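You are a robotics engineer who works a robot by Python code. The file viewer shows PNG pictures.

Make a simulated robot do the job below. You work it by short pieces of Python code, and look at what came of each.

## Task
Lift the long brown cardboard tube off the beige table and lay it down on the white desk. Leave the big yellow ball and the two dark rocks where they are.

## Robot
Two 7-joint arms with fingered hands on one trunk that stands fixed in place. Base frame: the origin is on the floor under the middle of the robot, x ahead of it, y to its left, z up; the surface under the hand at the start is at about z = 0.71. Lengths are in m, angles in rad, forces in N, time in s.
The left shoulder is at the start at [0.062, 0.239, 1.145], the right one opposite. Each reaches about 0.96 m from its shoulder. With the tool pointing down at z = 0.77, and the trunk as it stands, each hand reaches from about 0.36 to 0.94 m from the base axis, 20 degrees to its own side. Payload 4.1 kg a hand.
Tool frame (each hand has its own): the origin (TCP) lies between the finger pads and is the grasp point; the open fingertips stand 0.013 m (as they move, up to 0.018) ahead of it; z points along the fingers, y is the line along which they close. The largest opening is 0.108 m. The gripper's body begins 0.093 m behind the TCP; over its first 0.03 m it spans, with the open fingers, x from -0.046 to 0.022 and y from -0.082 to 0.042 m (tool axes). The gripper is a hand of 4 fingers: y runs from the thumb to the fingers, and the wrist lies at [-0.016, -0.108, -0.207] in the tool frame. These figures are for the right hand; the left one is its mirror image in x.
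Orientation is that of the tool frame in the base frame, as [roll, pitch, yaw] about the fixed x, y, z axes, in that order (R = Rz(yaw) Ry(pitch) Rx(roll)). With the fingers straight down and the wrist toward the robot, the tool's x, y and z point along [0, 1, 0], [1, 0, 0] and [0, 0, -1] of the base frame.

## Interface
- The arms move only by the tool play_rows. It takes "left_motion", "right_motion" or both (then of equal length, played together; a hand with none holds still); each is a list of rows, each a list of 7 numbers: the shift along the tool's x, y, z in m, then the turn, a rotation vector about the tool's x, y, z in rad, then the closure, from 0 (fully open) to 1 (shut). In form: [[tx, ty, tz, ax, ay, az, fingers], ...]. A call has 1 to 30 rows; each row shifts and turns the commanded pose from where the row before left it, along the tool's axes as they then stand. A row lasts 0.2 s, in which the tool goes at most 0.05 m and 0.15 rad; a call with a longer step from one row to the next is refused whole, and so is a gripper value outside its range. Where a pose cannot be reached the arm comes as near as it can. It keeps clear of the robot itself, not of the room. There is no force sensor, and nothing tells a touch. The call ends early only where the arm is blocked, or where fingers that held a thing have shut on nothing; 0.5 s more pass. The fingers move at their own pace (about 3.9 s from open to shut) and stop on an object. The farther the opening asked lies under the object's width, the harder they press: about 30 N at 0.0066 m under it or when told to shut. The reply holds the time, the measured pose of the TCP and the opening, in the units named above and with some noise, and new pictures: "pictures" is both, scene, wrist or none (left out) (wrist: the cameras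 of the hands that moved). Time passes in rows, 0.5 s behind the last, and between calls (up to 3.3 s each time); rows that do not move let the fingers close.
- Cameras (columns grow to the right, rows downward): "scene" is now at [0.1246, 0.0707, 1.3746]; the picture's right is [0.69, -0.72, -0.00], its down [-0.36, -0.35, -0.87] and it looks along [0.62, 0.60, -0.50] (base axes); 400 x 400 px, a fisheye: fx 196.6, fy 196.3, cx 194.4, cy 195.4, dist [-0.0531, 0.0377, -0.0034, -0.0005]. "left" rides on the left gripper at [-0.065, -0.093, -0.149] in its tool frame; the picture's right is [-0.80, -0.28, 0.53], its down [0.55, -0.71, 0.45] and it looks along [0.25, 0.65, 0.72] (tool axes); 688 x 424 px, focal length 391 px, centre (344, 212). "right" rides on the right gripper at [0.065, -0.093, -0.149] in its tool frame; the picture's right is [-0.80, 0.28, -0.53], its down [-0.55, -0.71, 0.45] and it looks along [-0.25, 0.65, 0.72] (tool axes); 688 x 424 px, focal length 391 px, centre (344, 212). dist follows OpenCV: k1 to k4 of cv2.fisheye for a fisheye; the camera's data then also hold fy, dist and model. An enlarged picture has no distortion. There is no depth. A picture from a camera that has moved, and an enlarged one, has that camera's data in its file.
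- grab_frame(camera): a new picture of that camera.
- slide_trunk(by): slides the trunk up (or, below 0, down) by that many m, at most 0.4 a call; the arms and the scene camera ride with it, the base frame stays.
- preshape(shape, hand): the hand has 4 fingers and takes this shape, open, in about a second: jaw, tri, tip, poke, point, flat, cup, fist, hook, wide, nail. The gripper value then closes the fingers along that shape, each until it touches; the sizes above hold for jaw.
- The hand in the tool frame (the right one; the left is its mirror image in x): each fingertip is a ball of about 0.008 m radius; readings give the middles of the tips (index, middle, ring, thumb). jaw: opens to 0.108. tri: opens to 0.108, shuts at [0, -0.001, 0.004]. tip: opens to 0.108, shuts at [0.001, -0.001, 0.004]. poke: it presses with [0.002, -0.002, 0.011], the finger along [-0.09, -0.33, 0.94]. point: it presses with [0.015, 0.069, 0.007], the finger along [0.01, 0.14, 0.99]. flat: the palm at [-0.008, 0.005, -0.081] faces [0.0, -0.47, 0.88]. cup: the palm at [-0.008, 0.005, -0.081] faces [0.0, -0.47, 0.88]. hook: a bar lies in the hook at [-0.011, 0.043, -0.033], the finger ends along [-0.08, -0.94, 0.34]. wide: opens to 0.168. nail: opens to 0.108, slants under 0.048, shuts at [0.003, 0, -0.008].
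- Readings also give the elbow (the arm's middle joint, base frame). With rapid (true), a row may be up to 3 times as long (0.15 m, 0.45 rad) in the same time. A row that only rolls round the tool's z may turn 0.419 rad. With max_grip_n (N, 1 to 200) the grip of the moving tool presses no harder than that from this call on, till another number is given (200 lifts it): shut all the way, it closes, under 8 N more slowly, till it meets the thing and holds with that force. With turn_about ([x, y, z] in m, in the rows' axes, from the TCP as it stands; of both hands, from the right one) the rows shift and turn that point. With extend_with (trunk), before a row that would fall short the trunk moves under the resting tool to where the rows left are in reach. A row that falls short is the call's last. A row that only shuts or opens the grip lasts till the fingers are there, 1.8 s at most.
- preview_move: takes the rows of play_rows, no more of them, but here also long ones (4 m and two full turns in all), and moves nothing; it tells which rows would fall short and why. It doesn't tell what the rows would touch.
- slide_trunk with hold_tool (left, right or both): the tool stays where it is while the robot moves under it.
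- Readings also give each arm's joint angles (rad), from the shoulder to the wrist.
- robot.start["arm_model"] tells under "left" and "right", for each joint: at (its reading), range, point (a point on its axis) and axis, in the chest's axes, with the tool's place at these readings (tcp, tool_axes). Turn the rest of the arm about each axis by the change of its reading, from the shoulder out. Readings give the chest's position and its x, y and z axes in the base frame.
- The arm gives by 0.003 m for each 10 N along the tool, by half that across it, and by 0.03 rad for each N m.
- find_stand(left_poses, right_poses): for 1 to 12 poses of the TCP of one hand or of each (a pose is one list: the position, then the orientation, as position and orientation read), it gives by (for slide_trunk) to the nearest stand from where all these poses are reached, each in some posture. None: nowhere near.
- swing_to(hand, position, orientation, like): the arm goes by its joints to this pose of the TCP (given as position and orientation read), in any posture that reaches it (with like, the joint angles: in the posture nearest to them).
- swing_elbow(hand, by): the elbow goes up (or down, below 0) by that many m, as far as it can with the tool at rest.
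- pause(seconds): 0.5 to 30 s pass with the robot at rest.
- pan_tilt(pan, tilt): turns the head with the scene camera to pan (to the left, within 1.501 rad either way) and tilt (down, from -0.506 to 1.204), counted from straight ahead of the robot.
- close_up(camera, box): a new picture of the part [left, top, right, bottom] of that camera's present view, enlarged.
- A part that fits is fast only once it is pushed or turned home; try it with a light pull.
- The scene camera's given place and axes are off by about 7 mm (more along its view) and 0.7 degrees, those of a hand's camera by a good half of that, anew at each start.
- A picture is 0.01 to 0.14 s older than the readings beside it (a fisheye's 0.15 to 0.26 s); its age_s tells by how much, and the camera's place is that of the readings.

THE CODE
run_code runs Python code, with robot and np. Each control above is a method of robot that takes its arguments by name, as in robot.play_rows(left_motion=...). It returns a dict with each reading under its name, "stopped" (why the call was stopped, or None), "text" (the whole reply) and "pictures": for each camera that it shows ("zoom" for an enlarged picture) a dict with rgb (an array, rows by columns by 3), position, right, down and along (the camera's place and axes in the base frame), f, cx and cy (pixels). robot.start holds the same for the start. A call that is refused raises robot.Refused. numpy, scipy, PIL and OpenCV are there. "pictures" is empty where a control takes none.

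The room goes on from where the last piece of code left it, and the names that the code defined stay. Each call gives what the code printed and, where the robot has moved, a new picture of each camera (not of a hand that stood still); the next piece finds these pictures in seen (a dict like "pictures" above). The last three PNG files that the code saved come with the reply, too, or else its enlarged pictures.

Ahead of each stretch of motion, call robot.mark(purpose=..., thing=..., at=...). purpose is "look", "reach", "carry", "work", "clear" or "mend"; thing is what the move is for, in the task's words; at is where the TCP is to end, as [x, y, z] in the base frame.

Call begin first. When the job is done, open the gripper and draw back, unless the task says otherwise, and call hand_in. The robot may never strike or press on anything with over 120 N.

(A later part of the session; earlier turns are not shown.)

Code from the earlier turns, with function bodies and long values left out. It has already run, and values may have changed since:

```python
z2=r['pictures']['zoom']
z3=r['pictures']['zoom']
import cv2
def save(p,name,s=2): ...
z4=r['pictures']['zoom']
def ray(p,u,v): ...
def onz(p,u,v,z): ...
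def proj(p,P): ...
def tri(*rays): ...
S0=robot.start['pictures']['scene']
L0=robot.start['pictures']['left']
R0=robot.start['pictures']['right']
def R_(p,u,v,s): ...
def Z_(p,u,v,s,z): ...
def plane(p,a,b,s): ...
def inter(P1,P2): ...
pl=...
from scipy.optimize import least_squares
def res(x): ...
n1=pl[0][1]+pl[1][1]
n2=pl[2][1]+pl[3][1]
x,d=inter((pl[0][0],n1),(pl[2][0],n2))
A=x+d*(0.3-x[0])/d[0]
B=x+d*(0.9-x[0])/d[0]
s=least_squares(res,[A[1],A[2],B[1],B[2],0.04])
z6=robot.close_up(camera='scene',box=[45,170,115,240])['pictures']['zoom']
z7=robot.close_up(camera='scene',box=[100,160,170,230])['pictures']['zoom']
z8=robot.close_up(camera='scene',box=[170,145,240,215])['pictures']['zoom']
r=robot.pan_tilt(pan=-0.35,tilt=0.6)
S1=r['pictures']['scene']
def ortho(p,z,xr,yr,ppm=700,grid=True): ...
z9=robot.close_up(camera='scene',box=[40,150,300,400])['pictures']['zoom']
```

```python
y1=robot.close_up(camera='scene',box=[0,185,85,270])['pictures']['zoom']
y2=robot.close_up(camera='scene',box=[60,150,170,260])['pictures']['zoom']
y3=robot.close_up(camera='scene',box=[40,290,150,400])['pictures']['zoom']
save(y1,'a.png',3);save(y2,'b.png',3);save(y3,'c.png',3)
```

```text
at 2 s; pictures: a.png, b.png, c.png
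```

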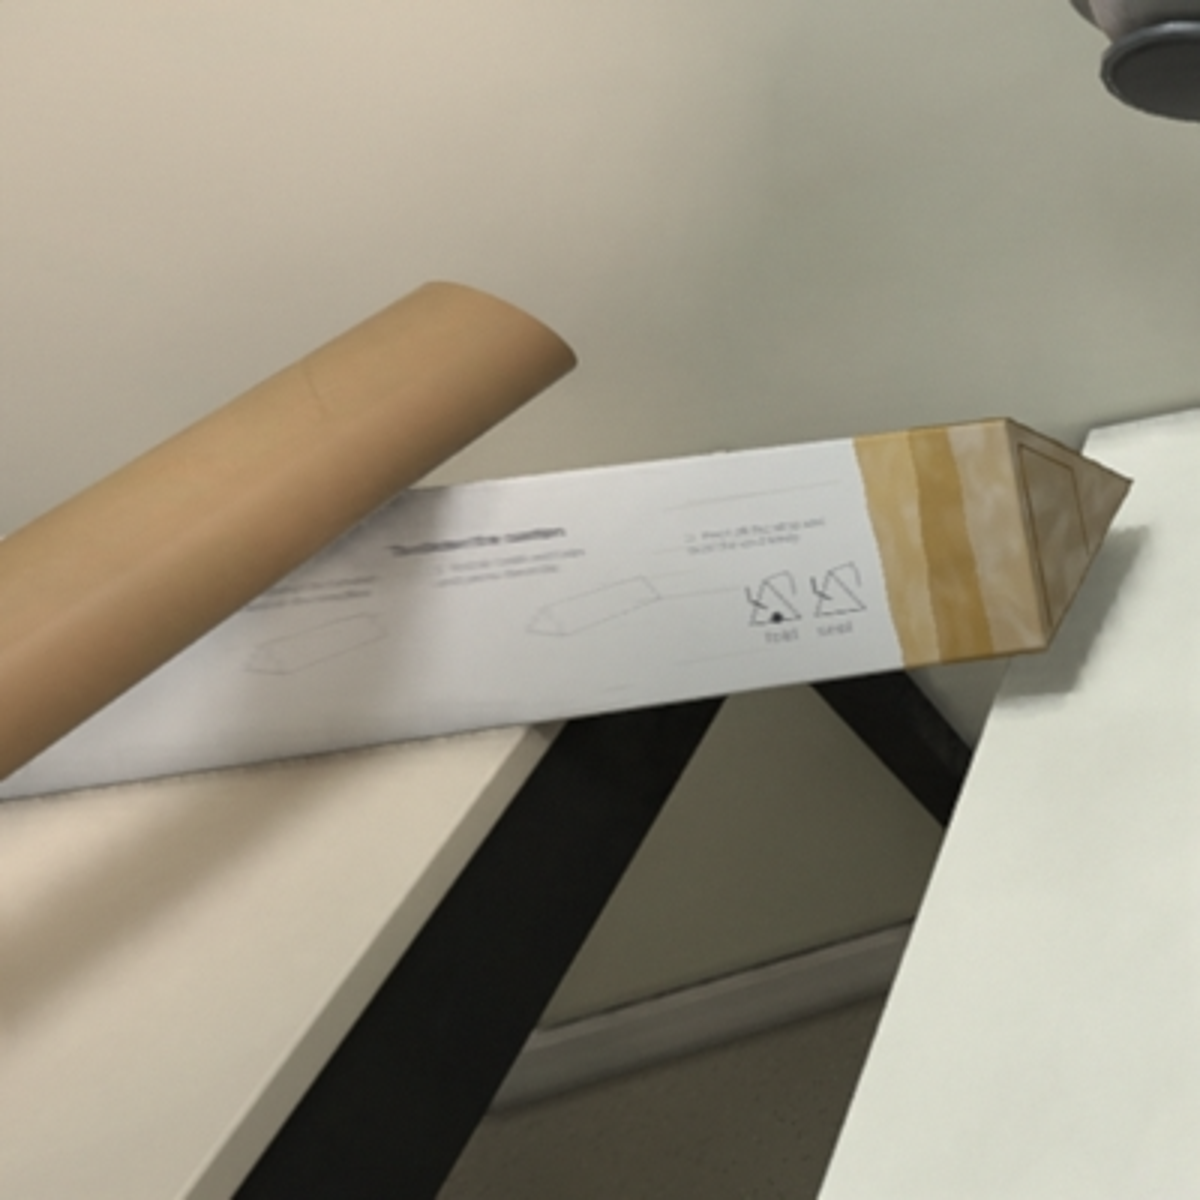

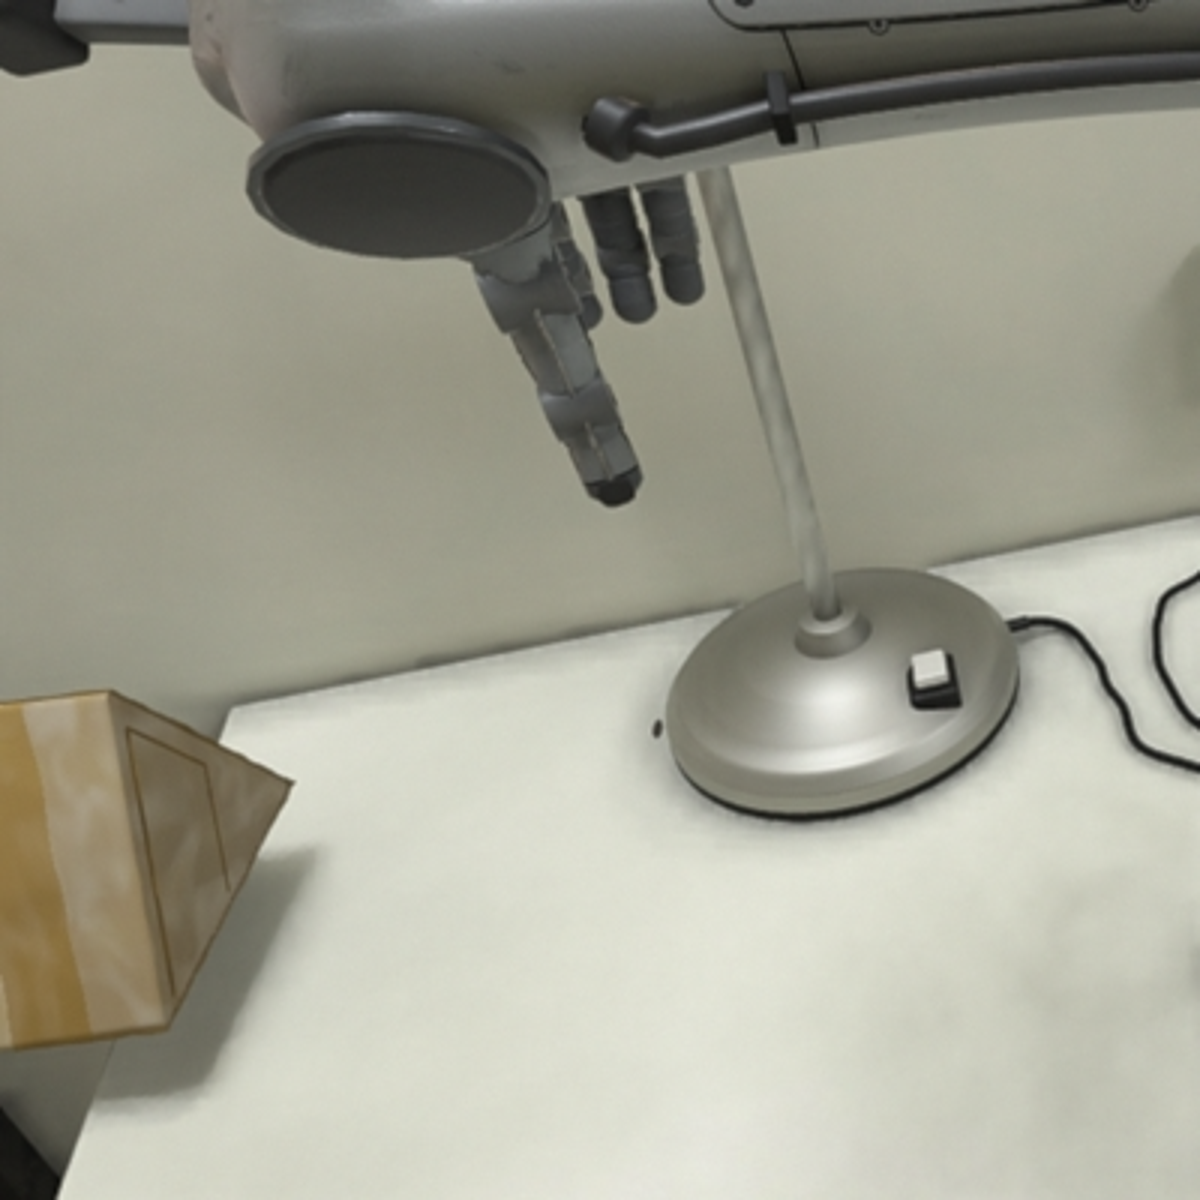

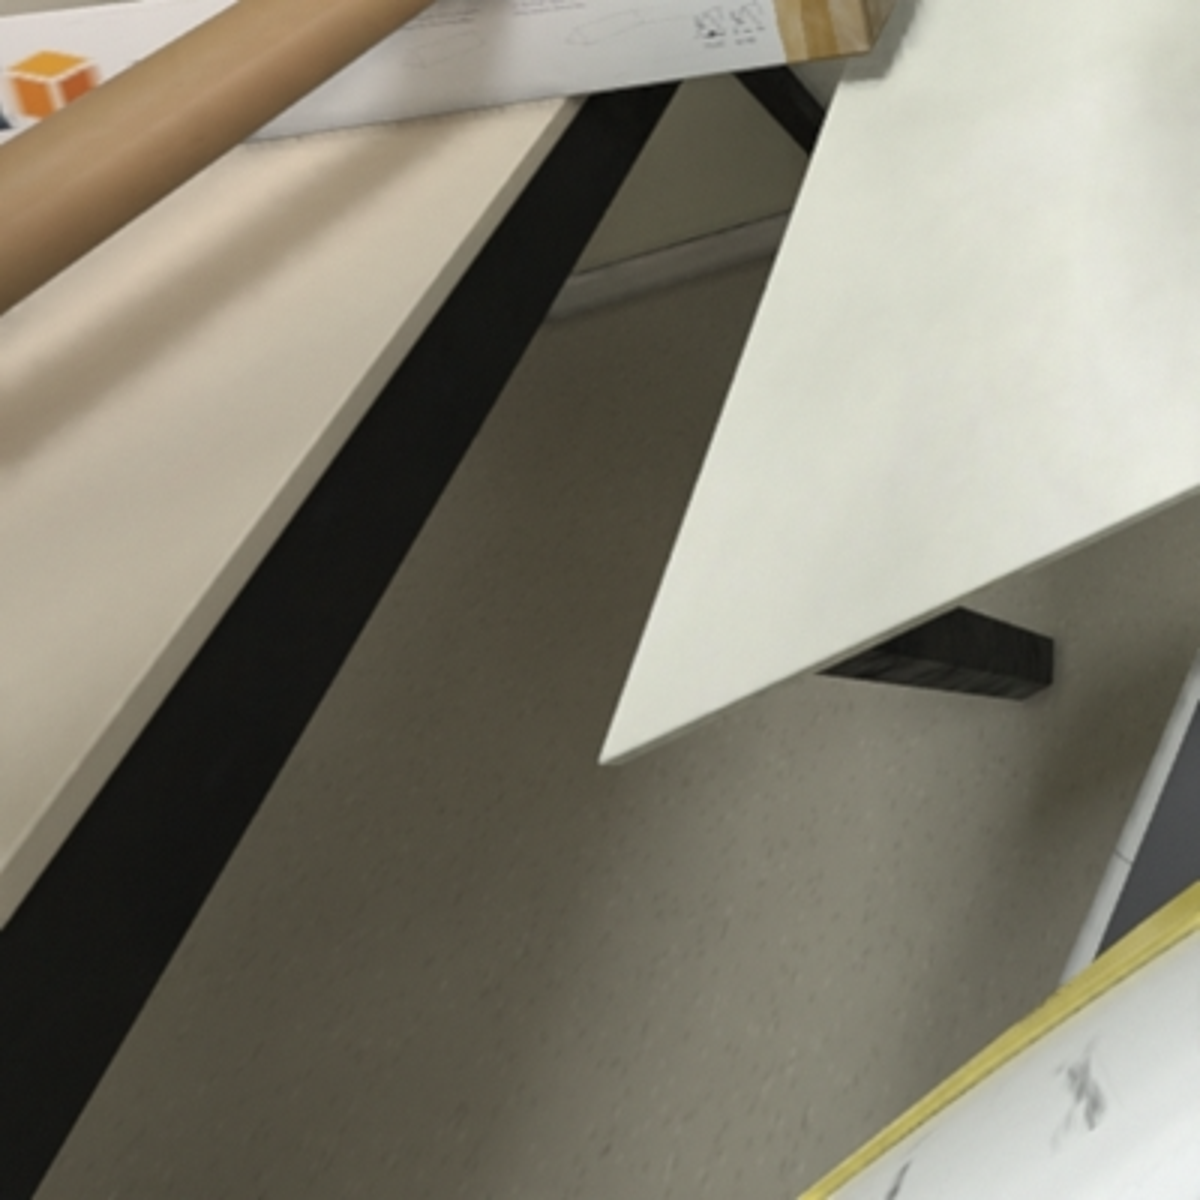

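```python
save(z6,'a.png',3);save(z7,'b.png',3);save(z8,'c.png',3)
```

```text
at 2 s; pictures: a.png, b.png, c.png
```

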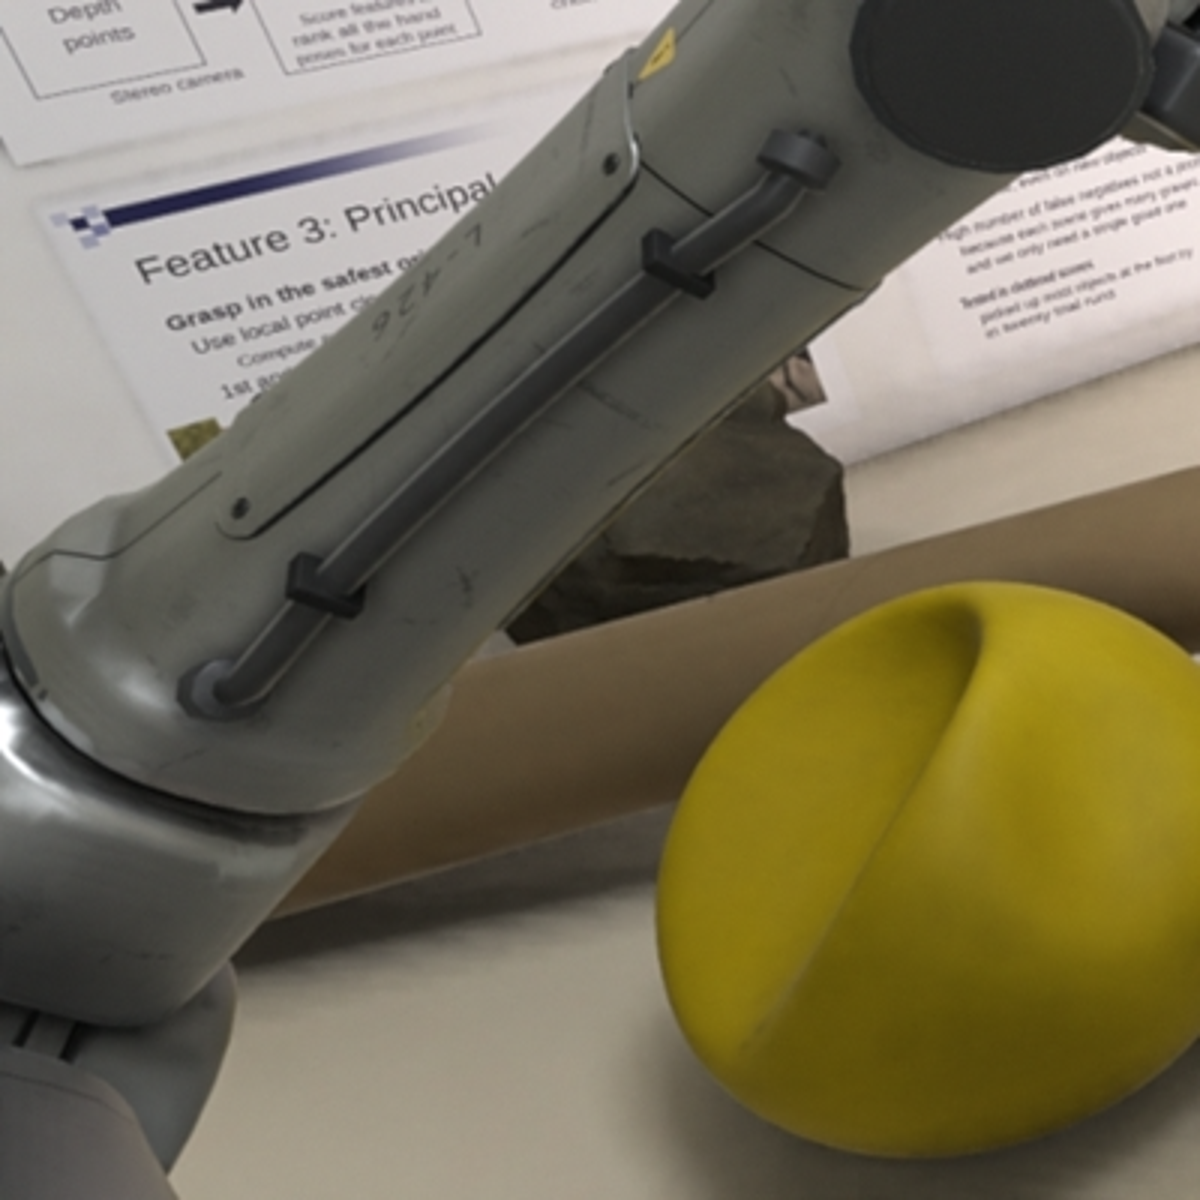

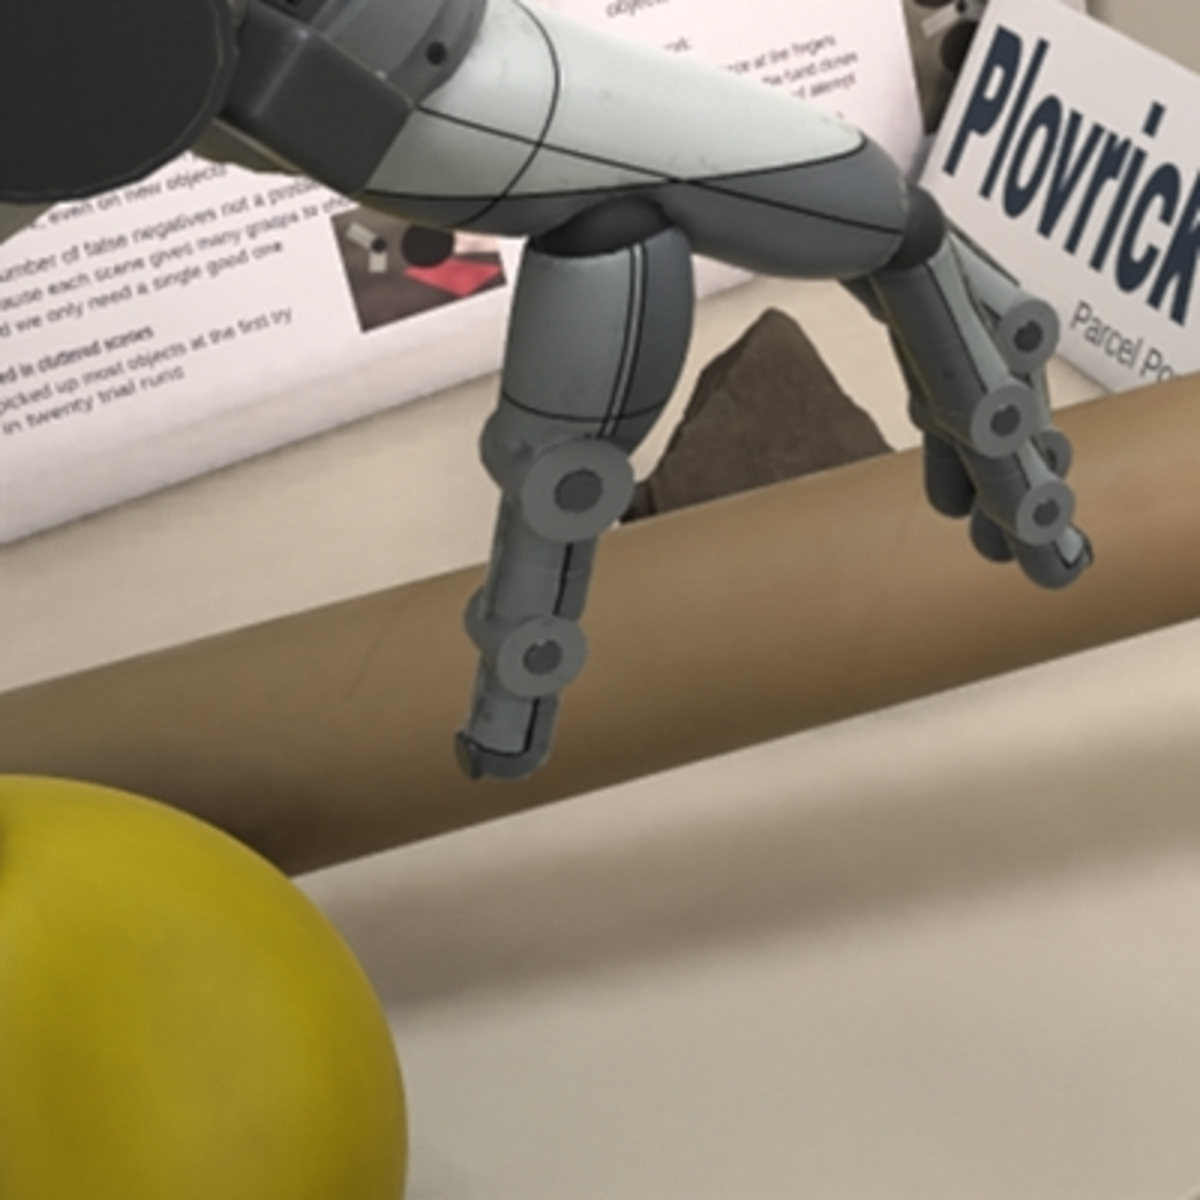

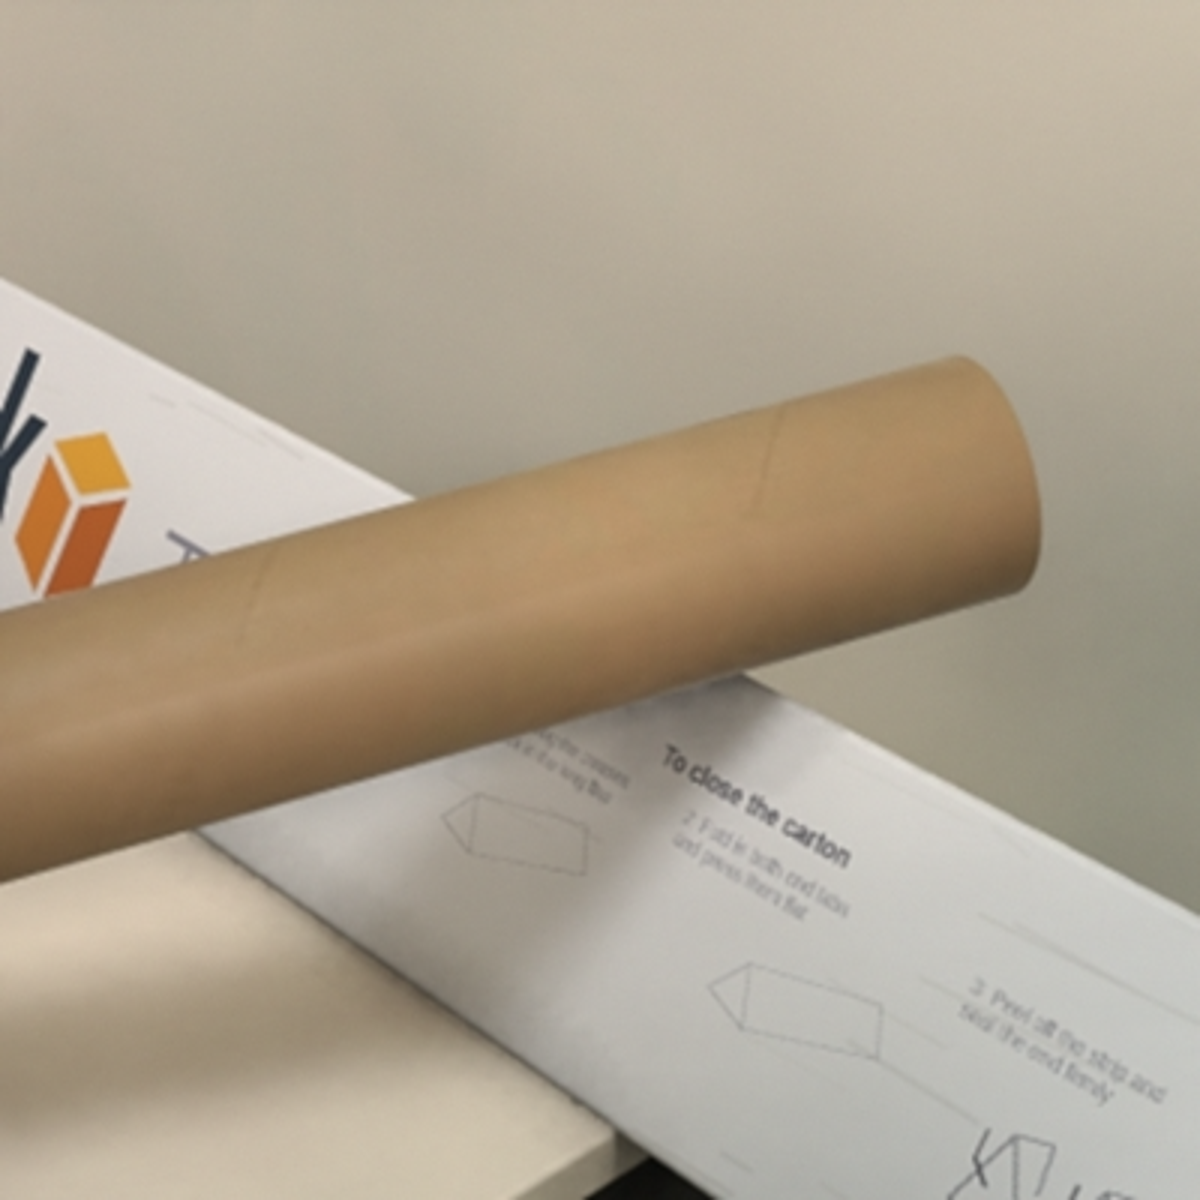

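```python
from scipy.spatial.transform import Rotation as Ro
def corr(p,c):
    M=np.c_[p['right'],p['down'],p['along']]
    U,_,V=np.linalg.svd(M);M=U@V
    M2=M@Ro.from_rotvec(c[:3]).as_matrix()
    q=dict(p);q['right'],q['down'],q['along']=M2.T;q['position']=p['position']+M@c[3:];return q
views={'L0':(L0,1,2),'R0':(R0,2,2),'S0':(S0,0,3),'S1':(S1,0,3),'z2':(z2,0,3),'z3':(z3,0,1),'z6':(z6,0,3),'z7':(z7,0,3),'z8':(z8,0,3),'y1':(y1,0,3),'y2':(y2,0,3),'y3':(y3,0,3)}
pts={'cn':{'L0':(989,147),'z2':(905,857),'y1':(1046,650),'y2':(166,1030)},
'dot':{'L0':(784,199),'z2':(777,695),'y1':(776,617)},
'cf':{'R0':(214,250),'z2':(1041,766),'y1':(1133,481),'y2':(295,782)},
'ap':{'R0':(107,152),'z2':(1009,655),'y1':(1008,418),'y2':(110,690)},
'tt':{'L0':(782,24),'z2':(904,602),'y1':(852,438)},
'tb':{'L0':(886,204),'z2':(818,789),'y1':(904,667)},
'dbl':{'R0':(240,127),'y1':(1090,430),'y2':(231,708)},
'spot':{'R0':(443,388),'y2':(657,728)},
'sw':{'R0':(615,530),'y2':(930,667)},
'dfl':{'y3':(600,762),'S0':(489,907),'z3':(34,161)},
'tip':{'L0':(638,268),'z8':(708,988),'y1':(526,628)}}
def pose(r,h='left'): return np.array(r[h+'_position']),Ro.from_euler('xyz',r[h+'_orientation']).as_matrix()
def tips(r,h='left'):
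    p,M=pose(r,h);return p+np.array(r[h+'_fingertips'])@M.T
tl=tips(robot.start);tr=tips(robot.start,'right')
known=[('z7',(1050,555),tl[0]),('z7',(1000,532),tl[1]),('z7',(953,488),tl[2]),('z7',(515,745),tl[3]),
('L0',(652,390),tl[0]),('L0',(600,425),tl[1]),('L0',(543,450),tl[2]),
('y2',(634,300),tr[1]),('y2',(684,284),tr[2]),('y2',(612,478),tr[3]),
('R0',(718,400),tr[0]),('R0',(768,435),tr[1]),('R0',(826,460),tr[2])]
sil=[('L0',(447,70)),('L0',(424,198)),('L0',(324,700)),('L0',(300,845)),('L0',(547,95)),('L0',(527,260)),('L0',(449,845)),
('z8',(950,356)),('z8',(0,612)),('z8',(1015,593)),('z8',(0,884)),('z7',(0,694)),('z7',(1200,373)),('z7',(295,876)),('z7',(1200,617)),
('z6',(470,661)),('z6',(1200,467)),('z6',(275,918)),('z6',(670,802)),('y1',(425,285)),('y1',(0,540)),('y1',(575,366)),('y1',(0,781)),('y3',(0,147)),('y3',(0,315))]
dedge=[('L0',(915,200)),('L0',(1376,705)),('z2',(865,842)),('z2',(478,1198)),('y1',(818,1198))]
tedge=[('L0',(668,340)),('L0',(885,845)),('z2',(630,660)),('z2',(0,1065)),('y1',(527,728)),('y1',(175,1198)),('y3',(0,870))]
def fit(extra=None,nx=0,x0e=[]):
    names=list(pts)
    P0=[tri(*[R_(views[v][0],*uv,views[v][2]) for v,uv in pts[n].items()])[0] for n in names]
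    x0=np.r_[np.zeros(18),[0.92,0.87,0.65,0.95,0.038],[0.63,0.77,0],np.ravel(P0)]
    def f(x,ret=False):
        C=x[:18].reshape(3,6);T=x[18:23];E=x[23:26];P=dict(zip(names,x[26:].reshape(-1,3)))
        V={k:corr(p,C[i]) for k,(p,i,s) in views.items()}
        if ret: return C,T,E,P,V
        rr=lambda v,uv:R_(V[v],*uv,views[v][2])
        o=list((C/np.array([[.008]*3+[.005,.005,.008],[.005]*3+[.003,.003,.005],[.005]*3+[.003,.003,.005]])).ravel())
        def pe(v,uv,X,sg):
            c,d=rr(v,uv);w=X-c;o.extend(np.cross(w/np.linalg.norm(w),d)/sg)
        for n in names:
            for v,uv in pts[n].items(): pe(v,uv,P[n],0.004 if v in('S0','z3') else 0.0015)
        for v,uv,X in known: pe(v,uv,X,0.008 if v[0] in 'LR' else 0.004)
        def le(v,uv,A,B,r,sg):
            c,d=rr(v,uv);n=np.cross(d,B-A);n/=np.linalg.norm(n);e=(A-c)@n;o.append(((abs(e)-r) if r else e)/sg)
        A=np.array([.3,T[0],T[1]]);B=np.array([.9,T[2],T[3]])
        for v,uv in sil: le(v,uv,A,B,T[4],0.001)
        for v,uv in dedge: le(v,uv,P['dfl'],P['dbl'],0,0.002)
        for v,uv in tedge: le(v,uv,np.array([0.5,E[0],E[1]]),np.array([1.5,E[0]+E[2],E[1]]),0,0.002)
        for a,b in [('cn','cf'),('cn','tb'),('ap','tt'),('dbl','spot'),('dbl','dfl')]: o.append((P[a][2]-P[b][2])/0.001)
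        o.append((P['cn'][2]-E[1])/0.002);o.append((P['dfl'][2]-0.71)/0.006)
        return np.array(o)
    s=least_squares(f,x0,loss='soft_l1',x_scale=0.01)
    print('cost',s.cost,len(s.fun),'max',np.abs(s.fun).max())
    cov=np.linalg.inv(s.jac.T@s.jac);print('sd',np.sqrt(np.diag(cov))[18:26])
    return f(s.x,True)
C,T,E,P,V=fit()
print(C,T,E);[print(k,v) for k,v in P.items()]
def along(v,uv):
    A=np.array([.3,T[0],T[1]]);B=np.array([.9,T[2],T[3]]);u=(B-A)/np.linalg.norm(B-A)
    X,_=tri(R_(V[v],*uv,views[v][2]),(A,u));return A+u*((X-A)@u)
print(along('z8',(955,355)),along('z8',(1018,592)),along('z6',(275,918)))
```

```text
cost 14.338952491965546 203 max 1.270744471684108
sd [0.0105 0.0063 0.0082 0.0051 0.0005 0.003  0.0036 0.0057]
[[-0.0083 -0.0061 -0.0043 -0.0055  0.0047 -0.0048]
 [-0.0022  0.0037 -0.0004  0.0026 -0.0008  0.003 ]
 [ 0.0021  0.0045 -0.0005 -0.0026 -0.0017  0.0058]] [0.9445 0.8526 0.6407 0.9416 0.0396] [0.6271 0.7636 0.009 ]
cn [0.7399 0.3449 0.764 ]
dot [0.7834 0.4853 0.8041]
cf [0.8941 0.3223 0.7639]
ap [0.8188 0.3343 0.8952]
tt [0.8281 0.4192 0.8952]
tb [0.7546 0.4253 0.7644]
dbl [1.0397 0.3991 0.7127]
spot [0.9358 0.1586 0.7127]
sw [ 0.879  -0.0008  0.761 ]
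dfl [0.2824 0.3955 0.7126]
tip [0.8088 0.6121 0.8165]
[0.9454 0.6177 0.9484] [0.9456 0.6176 0.9484] [0.0609 1.0656 0.8172]
at 2 s; pictures: none, as the robot has not moved
```

```python
print(robot.start['text'][:0])
Sc=lambda p:corr(p,C[0])
# ball
bp=[(553,352),(610,365),(655,410),(668,460),(645,520),(590,558),(530,570),(470,548),(438,490),(445,425),(490,375)]
z4c=Sc(z4)
def fb(x):
    o=[np.linalg.norm(np.cross(x[:3]-R_(z4c,*uv,2)[0],R_(z4c,*uv,2)[1]))-x[3] for uv in bp];return o+[x[2]-x[3]-0.764]
s=least_squares(fb,[.27,.83,.86,.1]);ball=s.x;print('ball',ball,s.fun)
print('lamp base',[Z_(V['y2'],*uv,3,0.713) for uv in [(675,765),(730,808),(810,821),(900,803),(980,752),(1018,690)]])
print('lamp base R',[Z_(V['R0'],*uv,2,0.713) for uv in [(430,460),(460,545),(530,592),(600,590)]])
print('lamp head',tri(R_(V['S0'],1130,288,3),R_(V['S1'],333,170,3)),tri(R_(V['S0'],1134,460,3),R_(V['S1'],383,316,3)))
print('cup',Z_(V['S1'],546,751,3,.713),'scale',[Z_(V['S1'],*uv,3,.713) for uv in [(630,795),(693,912)]])
print('rock2',Z_(V['L0'],257,773,2,.764),Z_(V['L0'],308,782,2,.764),Z_(V['z7'],775,308,3,.83),Z_(V['z7'],620,520,3,.77))
print('rock1',Z_(V['z6'],510,635,3,.764),Z_(V['z6'],845,465,3,.83),'poster',Z_(V['z6'],850,465,3,.764),Z_(V['z7'],750,282,3,.764))
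A_=np.array([.3,T[0],T[1]]);B_=np.array([.9,T[2],T[3]]);u=(B_-A_)/np.linalg.norm(B_-A_);print(u,np.degrees(np.arctan2(u[1],u[0])),np.degrees(np.arcsin(u[2])))
def Rtool(head,pitch=0,lean=0):
    # head: heading of tube (low end -> high end), pitch: its slope, lean: roll about the tube
    h,p=np.radians([head,pitch]);uu=np.array([np.cos(h)*np.cos(p),np.sin(h)*np.cos(p),np.sin(p)])
    x=-uu;y=np.array([-np.sin(h),np.cos(h),0]);z=np.cross(x,y)
    return np.c_[x,y,z]@Ro.from_rotvec([np.radians(lean),0,0]).as_matrix()
def rows_from(p,M,poses):
    rows=[]
    for q,N,g in poses:
        rows.append([*map(float,M.T@(q-p)),*map(float,Ro.from_matrix(M.T@N).as_rotvec()),float(g)]);p,M=q,N
    return rows
p0,M0=pose(r)
G=np.array([.456,.866,.866]);RG=Rtool(-27,7.5)
base=[(G+[0,0,.13],RG,0),(G,RG,0),(G+[0,0,.18],Rtool(-27,0),0)]
pa=base+[(np.array([.465,.27,1.0]),Rtool(-4),0),(np.array([.465,.27,.745]),Rtool(-4),0)]
pd=base+[(np.array([.5,.5,1.02]),Rtool(-75),0),(np.array([.5,.3,1.0]),Rtool(-110),0),(np.array([.533,.012,.97]),Rtool(-148),0),(np.array([.533,.012,.745]),Rtool(-148),0)]
for pp in (base,pa,pd):
    q=robot.preview_move(left_motion=rows_from(p0,M0,pp));print(q)
```

```text
ball [0.2468 0.7643 0.8629 0.0988] [ 0.0036  0.0003 -0.0032 -0.0007  0.0012 -0.0004  0.0019  0.0011 -0.0031
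 -0.0012  0.0005  0.0001]
lamp base [array([0.9   , 0.1477, 0.713 ]), array([0.854 , 0.1182, 0.713 ]), array([0.829 , 0.0766, 0.713 ]), array([0.8265, 0.0284, 0.713 ]), array([ 0.8527, -0.0192,  0.713 ]), array([ 0.8993, -0.048 ,  0.713 ])]
lamp base R [array([0.8756, 0.1364, 0.713 ]), array([0.8299, 0.0863, 0.713 ]), array([0.8261, 0.0255, 0.713 ]), array([ 0.8566, -0.0232,  0.713 ])]
lamp head (array([0.6472, 0.0079, 1.4393]), [np.float64(0.00010128055803364797), np.float64(0.0001012805580338063)]) (array([ 0.649 , -0.0251,  1.3056]), [np.float64(0.000256733928232036), np.float64(0.0002567339282324766)])
cup [ 0.6555 -0.1501  0.713 ] scale [array([ 0.544 , -0.2325,  0.713 ]), array([ 0.3531, -0.2348,  0.713 ])]
rock2 [0.6303 1.1412 0.764 ] [0.5926 1.0724 0.764 ] [0.7192 1.1462 0.83  ] [0.6198 1.1256 0.77  ]
rock1 [0.1749 1.2462 0.764 ] [0.3264 1.1714 0.83  ] poster [0.354  1.3033 0.764 ] [0.8011 1.3131 0.764 ]
[ 0.8844 -0.4479  0.1312] -26.857434232935738 7.538547796957372
{'stopped': None, 'text': 'every row is in reach\nleft fingertips at the last pose, as now bent (base frame): [[0.491, 0.915, 1.044], [0.474, 0.924, 1.044], [0.459, 0.933, 1.048], [0.421, 0.814, 1.046]]', 'every row is in reach': '', 'left fingertips at the last pose, as now bent (base frame)': [[0.491, 0.915, 1.044], [0.474, 0.924, 1.044], [0.459, 0.933, 1.048], [0.421, 0.814, 1.046]], 'pictures': {}}
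{'stopped': None, 'text': 'left hand would fall short: row 4, 5 (row 4: joint 1, 2 at its end (1 is at the shoulder); short by 0.017 m and 0.017 rad; another posture of the arm reaches the last pose; with extend_with the robot looks for a place from which the rows are in reach)\nleft fingertips at the last pose, as now bent (base frame): [[0.478, 0.33, 0.742], [0.459, 0.331, 0.742], [0.441, 0.334, 0.746], [0.453, 0.209, 0.744]]', 'left hand would fall short': 'row 4, 5 (row 4: joint 1, 2 at its end (1 is at the shoulder); short by 0.017 m and 0.017 rad; another posture of the arm reaches the last pose; with extend_with the robot looks for a place from which the rows are in reach)', 'left fingertips at the last pose, as now bent (base frame)': [[0.478, 0.33, 0.742], [0.459, 0.331, 0.742], [0.441, 0.334, 0.746], [0.453, 0.209, 0.744]], 'pictures': {}}
{'stopped': None, 'text': 'every row is in reach\nleft fingertips at the last pose, as now bent (base frame): [[0.557, -0.045, 0.741], [0.573, -0.035, 0.741], [0.589, -0.026, 0.745], [0.506, 0.067, 0.743]]', 'every row is in reach': '', 'left fingertips at the last pose, as now bent (base frame)': [[0.557, -0.045, 0.741], [0.573, -0.035, 0.741], [0.589, -0.026, 0.745], [0.506, 0.067, 0.743]], 'pictures': {}}
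at 2 s; pictures: scene
```

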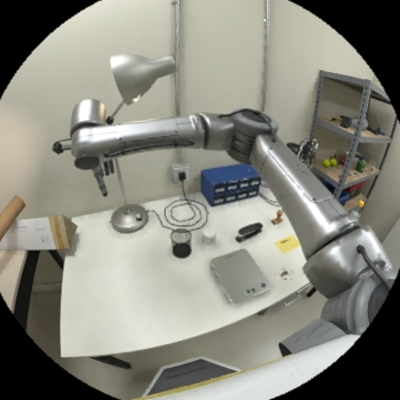

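```python
y4=robot.close_up(camera='scene',box=[50,40,190,180])['pictures']['zoom']
y5=robot.close_up(camera='scene',box=[260,120,400,260])['pictures']['zoom']
save(y4,'a.png',3);save(y5,'b.png',2)
AM=robot.start['arm_model']
def fk(h,q,chest=np.array([0.0038,0.0034,1.1435])):
    m=AM[h];Rr=np.eye(3);t=np.zeros(3);ps=[];ax=[]
    for i in range(7):
        p=np.array(m['point'][i]);a=np.array(m['axis'][i]);a/=np.linalg.norm(a)
        ps.append(Rr@p+t+chest);ax.append(Rr@a)
        Q=Ro.from_rotvec(a*(q[i]-m['at'][i])).as_matrix()
        t=t+Rr@(p-Q@p);Rr=Rr@Q
    return Rr@np.array(m['tcp'])+t+chest,Rr@np.array(m['tool_axes']).T,np.array(ps),np.array(ax)
def ik(h,q,p,M,chest=np.array([0.0038,0.0034,1.1435])):
    q=np.array(q,float);rg=np.array(AM[h]['range'])
    for _ in range(60):
        tp,tM,ps,ax=fk(h,q,chest)
        e=np.r_[p-tp,Ro.from_matrix(M@tM.T).as_rotvec()]
        if np.linalg.norm(e)<1e-4:break
        J=np.r_[np.cross(ax,tp-ps).T,ax.T]
        q=np.clip(q+J.T@np.linalg.solve(J@J.T+1e-4*np.eye(6),e),rg[:,0],rg[:,1])
    return q,np.linalg.norm(e),ps
from scipy.interpolate import CubicSpline,PchipInterpolator
from scipy.spatial.transform import Slerp
def ease(n,a=0.25):
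    t=(np.arange(n)+.5)/n;v=np.clip(np.minimum(t,1-t)/a,0,1);v=np.sin(v*np.pi/2);return np.cumsum(v)/v.sum()
def path(ps,Ms,n,ts=None,g=0):
    ps=np.array(ps)
    if ts is None:
        d=np.linalg.norm(np.diff(ps,axis=0),axis=1);ts=np.r_[0,np.cumsum(d)]/d.sum()
    ts=np.array(ts,float);ts[-1]=1
    f=PchipInterpolator(ts,ps);sl=Slerp(ts,Ro.from_matrix(Ms))
    return [(f(s),sl(min(s,1)).as_matrix(),g) for s in ease(n)]
def sim(h,q,poses,dz=0,every=3):
    for i,(p,M,g) in enumerate(poses):
        q,e,ps=ik(h,q,p,M,np.array([0.0038,0.0034,1.1435+dz]))
        if i%every==0 or i==len(poses)-1: print(np.round(p,2),'q',np.round(q,2),'e %.3f'%e,'elb',np.round(ps[3],2),'wr',np.round(ps[5],2))
    return q
Rz=lambda d:Ro.from_euler('z',d,degrees=True).as_matrix()
pr,Mr=pose(r,'right')
PR=path([pr,[.56,.05,1.04],[.49,-.2,1.04],[.45,-.48,1.09]],[Mr,Mr,Rz(-5)@Mr,Rz(-15)@Mr],20)
sim('right',r['right_joint angles'],PR)
PL=path([p0,G-RG[:,2]*.13],[M0,RG],20)
q=sim('left',r['left_joint angles'],PL)
q=sim('left',q,path([PL[-1][0],G],[RG,RG],6))
```

```text
[0.66 0.08 1.09] q [ 1.71  0.53 -1.26  1.75  1.13 -1.58  1.57] e 0.000 elb [ 0.47 -0.27  1.25] wr [0.55 0.06 1.29]
[0.58 0.06 1.04] q [ 1.65  0.59 -1.28  2.07  1.09 -1.67  1.79] e 0.000 elb [ 0.47 -0.3   1.23] wr [0.47 0.04 1.25]
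[ 0.53 -0.02  1.04] q [ 1.59  0.78 -1.25  2.36  1.12 -1.73  1.9 ] e 0.000 elb [ 0.45 -0.37  1.23] wr [ 0.42 -0.03  1.25]
[ 0.5  -0.15  1.04] q [ 1.39  1.15 -1.09  2.51  1.13 -1.7   1.77] e 0.088 elb [ 0.36 -0.5   1.21] wr [ 0.42 -0.17  1.25]
[ 0.48 -0.27  1.04] q [ 0.86  1.4  -0.51  2.51  1.18 -1.71  1.49] e 0.153 elb [ 0.25 -0.59  1.15] wr [ 0.41 -0.3   1.26]
[ 0.46 -0.39  1.07] q [ 0.13  1.65  0.23  2.51  1.3  -1.48  1.23] e 0.027 elb [ 0.11 -0.62  1.18] wr [ 0.35 -0.39  1.28]
[ 0.45 -0.47  1.09] q [-0.06  1.49  0.55  2.4   1.33 -1.63  0.98] e 0.000 elb [ 0.09 -0.62  1.13] wr [ 0.34 -0.46  1.3 ]
[ 0.45 -0.48  1.09] q [-0.06  1.48  0.57  2.39  1.33 -1.64  0.96] e 0.000 elb [ 0.09 -0.62  1.12] wr [ 0.34 -0.47  1.3 ]
[0.38 0.56 1.06] q [-0.36  1.23  0.94  2.31  1.45 -1.61  0.39] e 0.000 elb [0.01 0.61 1.05] wr [0.27 0.57 1.26]
[0.39 0.6  1.05] q [-0.37  1.22  0.91  2.23  1.36 -1.59  0.42] e 0.000 elb [0.   0.61 1.05] wr [0.28 0.6  1.25]
[0.4  0.66 1.04] q [-0.36  1.23  0.86  2.1   1.23 -1.55  0.49] e 0.000 elb [0.01 0.61 1.05] wr [0.29 0.64 1.24]
[0.41 0.71 1.03] q [-0.34  1.25  0.79  1.95  1.12 -1.5   0.57] e 0.000 elb [0.02 0.61 1.05] wr [0.3  0.68 1.23]
[0.42 0.77 1.01] q [-0.28  1.28  0.7   1.77  1.03 -1.45  0.66] e 0.000 elb [0.03 0.61 1.06] wr [0.32 0.72 1.22]
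[0.43 0.83 1.  ] q [-0.19  1.33  0.57  1.57  0.96 -1.39  0.76] e 0.000 elb [0.06 0.62 1.07] wr [0.34 0.76 1.21]
[0.44 0.87 1.  ] q [-0.08  1.37  0.44  1.4   0.93 -1.35  0.82] e 0.000 elb [0.08 0.62 1.08] wr [0.35 0.79 1.2 ]
[0.44 0.87 0.99] q [-0.07  1.37  0.43  1.39  0.92 -1.34  0.83] e 0.000 elb [0.08 0.62 1.08] wr [0.35 0.8  1.2 ]
[0.44 0.87 0.98] q [-0.08  1.36  0.42  1.39  0.91 -1.33  0.83] e 0.000 elb [0.08 0.62 1.07] wr [0.35 0.8  1.19]
[0.45 0.87 0.9 ] q [-0.07  1.25  0.33  1.38  0.82 -1.22  0.87] e 0.000 elb [0.08 0.61 1.03] wr [0.36 0.79 1.11]
[0.46 0.87 0.87] q [-0.05  1.2   0.28  1.35  0.78 -1.16  0.88] e 0.000 elb [0.09 0.6  1.02] wr [0.37 0.79 1.07]
at 2 s; pictures: a.png, b.png
```

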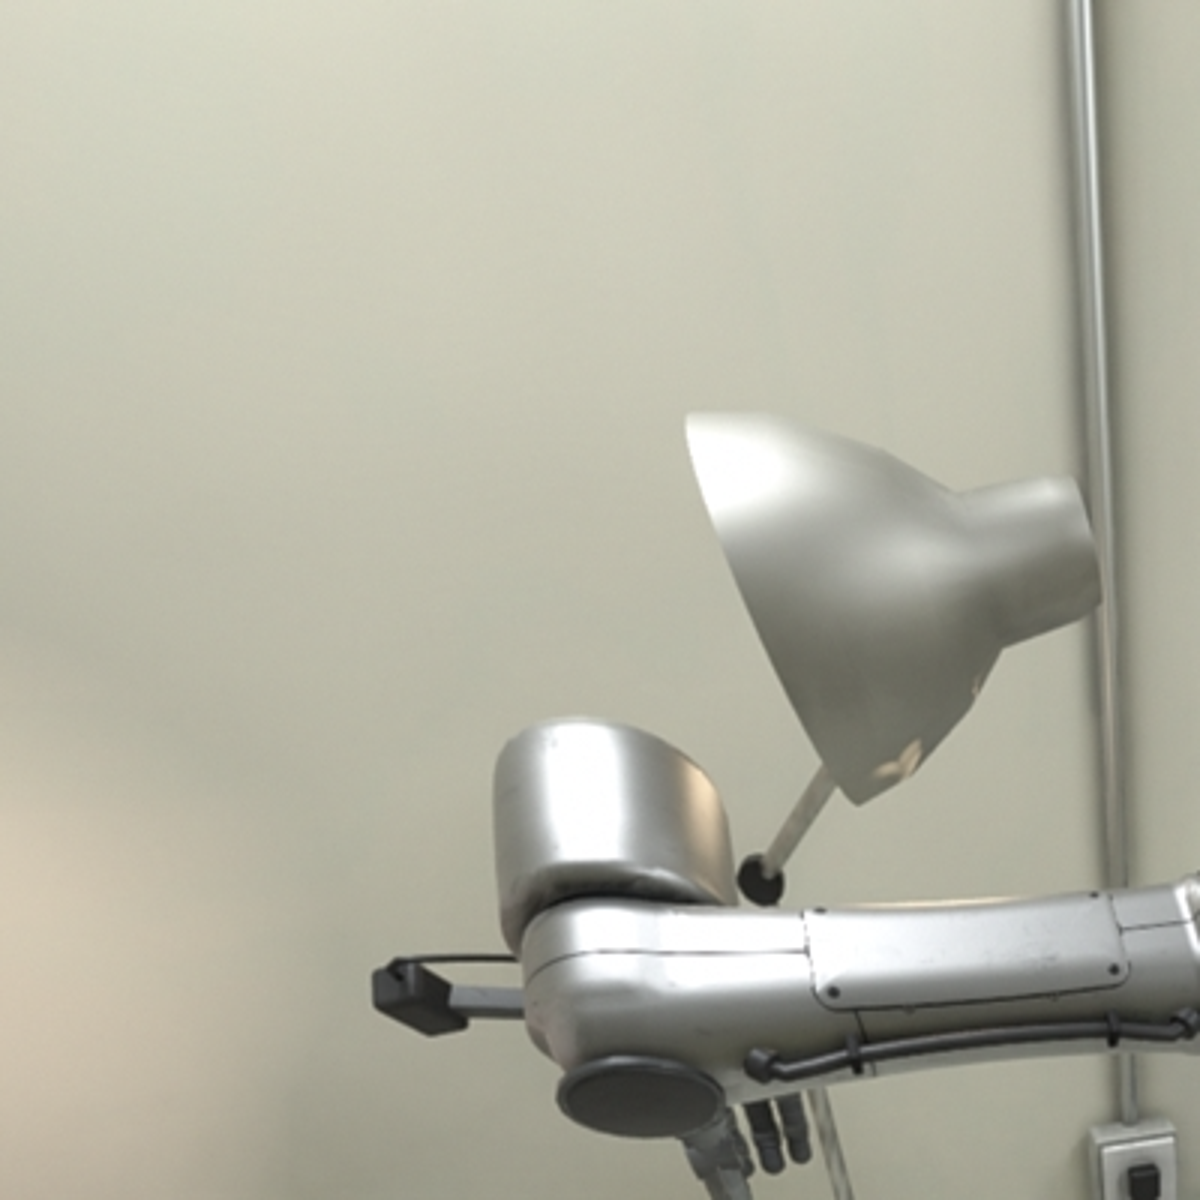

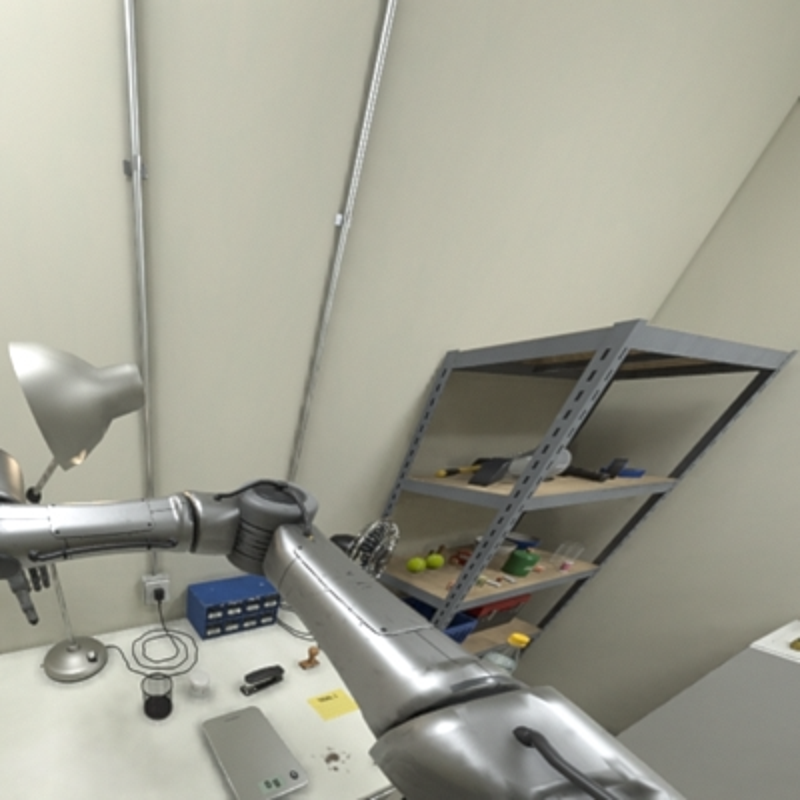

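```python
for uv in [(752,648),(620,733),(518,640),(375,525)]:
    o,d=R_(Sc(y5),*uv,2);print(d,o+d*(-0.8-o[1])/d[1])
PR=path([pr,[.60,.055,1.01],[.585,-.15,.985],[.56,-.45,1.02]],[Mr,Mr,Mr,Mr],20,ts=[0,.22,.55,1])
sim('right',r['right_joint angles'],PR,every=2)
PL=path([p0,G-RG[:,2]*.125],[M0,RG],20)
rl=rows_from(p0,M0,PL);rr_=rows_from(pr,Mr,PR)
print(np.linalg.norm(np.array(rl)[:,:3],axis=1).max(),np.linalg.norm(np.array(rl)[:,3:6],axis=1).max(),np.linalg.norm(np.array(rr_)[:,:3],axis=1).max())
print(robot.preview_move(left_motion=rl,right_motion=rr_)['text'])
```

```text
[ 0.0287 -0.9574 -0.2872] [ 0.1626 -0.8     1.1326]
[ 0.0308 -0.8811 -0.4719] [ 0.1665 -0.8     0.9494]
[ 0.2256 -0.8883 -0.4001] [ 0.3368 -0.8     1.0155]
[ 0.5787 -0.7812 -0.2343] [ 0.7155 -0.8     1.1327]
[0.66 0.08 1.09] q [ 1.71  0.53 -1.26  1.74  1.13 -1.58  1.56] e 0.000 elb [ 0.47 -0.27  1.24] wr [0.55 0.06 1.29]
[0.63 0.07 1.05] q [ 1.66  0.54 -1.29  1.86  1.08 -1.59  1.66] e 0.000 elb [ 0.47 -0.28  1.23] wr [0.52 0.06 1.26]
[0.6  0.06 1.01] q [ 1.6   0.58 -1.33  2.    1.02 -1.61  1.75] e 0.000 elb [ 0.47 -0.3   1.21] wr [0.49 0.04 1.22]
[0.59 0.02 1.  ] q [ 1.54  0.68 -1.34  2.12  0.98 -1.6   1.76] e 0.000 elb [ 0.46 -0.34  1.2 ] wr [0.49 0.   1.21]
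[ 0.59 -0.07  0.99] q [ 1.46  0.9  -1.33  2.26  0.95 -1.54  1.7 ] e 0.000 elb [ 0.42 -0.42  1.19] wr [ 0.48 -0.09  1.2 ]
[ 0.58 -0.16  0.99] q [ 1.38  1.13 -1.31  2.35  0.93 -1.42  1.59] e 0.000 elb [ 0.37 -0.5   1.19] wr [ 0.48 -0.17  1.19]
[ 0.58 -0.24  0.99] q [ 1.31  1.35 -1.29  2.38  0.95 -1.29  1.45] e 0.000 elb [ 0.3  -0.55  1.21] wr [ 0.47 -0.25  1.19]
[ 0.57 -0.32  1.  ] q [ 1.25  1.56 -1.27  2.36  1.01 -1.12  1.28] e 0.000 elb [ 0.23 -0.58  1.23] wr [ 0.46 -0.33  1.2 ]
[ 0.56 -0.39  1.01] q [ 1.22  1.73 -1.27  2.3   1.13 -0.97  1.08] e 0.000 elb [ 0.17 -0.6   1.25] wr [ 0.46 -0.41  1.22]
[ 0.56 -0.44  1.02] q [ 1.22  1.82 -1.27  2.23  1.24 -0.89  0.92] e 0.000 elb [ 0.14 -0.6   1.26] wr [ 0.45 -0.46  1.23]
[ 0.56 -0.45  1.02] q [ 1.22  1.83 -1.27  2.22  1.26 -0.88  0.9 ] e 0.000 elb [ 0.14 -0.6   1.26] wr [ 0.45 -0.47  1.23]
0.02013035597312319 0.06747934256791234 0.04652843086305796
every row is in reach
left fingertips at the last pose, as now bent (base frame): [[0.477, 0.923, 0.989], [0.46, 0.931, 0.987], [0.444, 0.941, 0.988], [0.407, 0.821, 0.989]]
right fingertips at the last pose, as now bent (base frame): [[0.619, -0.443, 1.018], [0.62, -0.462, 1.018], [0.62, -0.48, 1.022], [0.497, -0.459, 1.02]]
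at 2 s; pictures: scene
```

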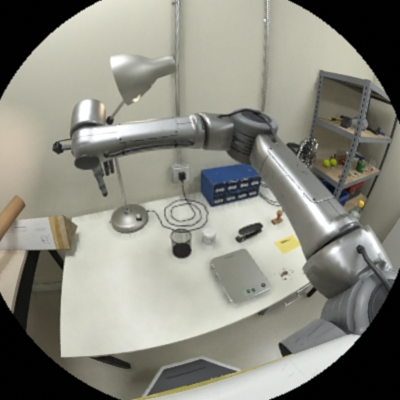

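```python
robot.mark(purpose='reach',thing='long brown cardboard tube',at=[float(v) for v in PL[-1][0]])
r=robot.play_rows(left_motion=rl,right_motion=rr_,pictures='both');print(r['text'])
S2=r['pictures']['scene'];L1=r['pictures']['left'];R1=r['pictures']['right']
save(S2,'a.png',2)
```

```text
t: 6.9
left_position: [0.4411, 0.8728, 0.9918]
left_orientation: [3.141, 0.135, 2.673]
left_finger_gap: 0.1078
left_shape: jaw
left_fingertips: [[-0.0089, 0.0614, 0.0041], [0.0101, 0.0605, 0.0041], [0.0273, 0.0626, 0.0002], [0.0073, -0.0611, 0.0017]]
left_joint angles: [-0.073, 1.358, 0.457, 1.395, 0.906, -1.354, 0.822]
left_elbow: [0.0859, 0.6174, 1.075]
right_position: [0.5587, -0.4531, 1.0229]
right_orientation: [-3.141, 0.0, 1.57]
right_finger_gap: 0.1082
right_shape: jaw
right_fingertips: [[0.0085, 0.0604, 0.0037], [-0.0099, 0.0615, 0.0042], [-0.0277, 0.0627, 0.0004], [-0.0062, -0.0614, 0.0024]]
right_joint angles: [1.18, 1.838, -1.222, 2.225, 1.274, -0.885, 0.883]
right_elbow: [0.1346, -0.6015, 1.2647]
left joints allow a turn about the tool's z of: [1.222, -1.571]
right joints allow a turn about the tool's z of: [2.269, -3.665]
trunk travel left (down, up): [-0.65, 0.29]
chest position: [0.002, 0.0004, 1.1435]
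chest axes: [[1.0, 0.0, -0.0023], [0.0, 1.0, -0.0008], [0.0023, 0.0008, 1.0]]
head pan, tilt: [-0.349, 0.599]
at 7 s; pictures: scene, right, left, a.png
```

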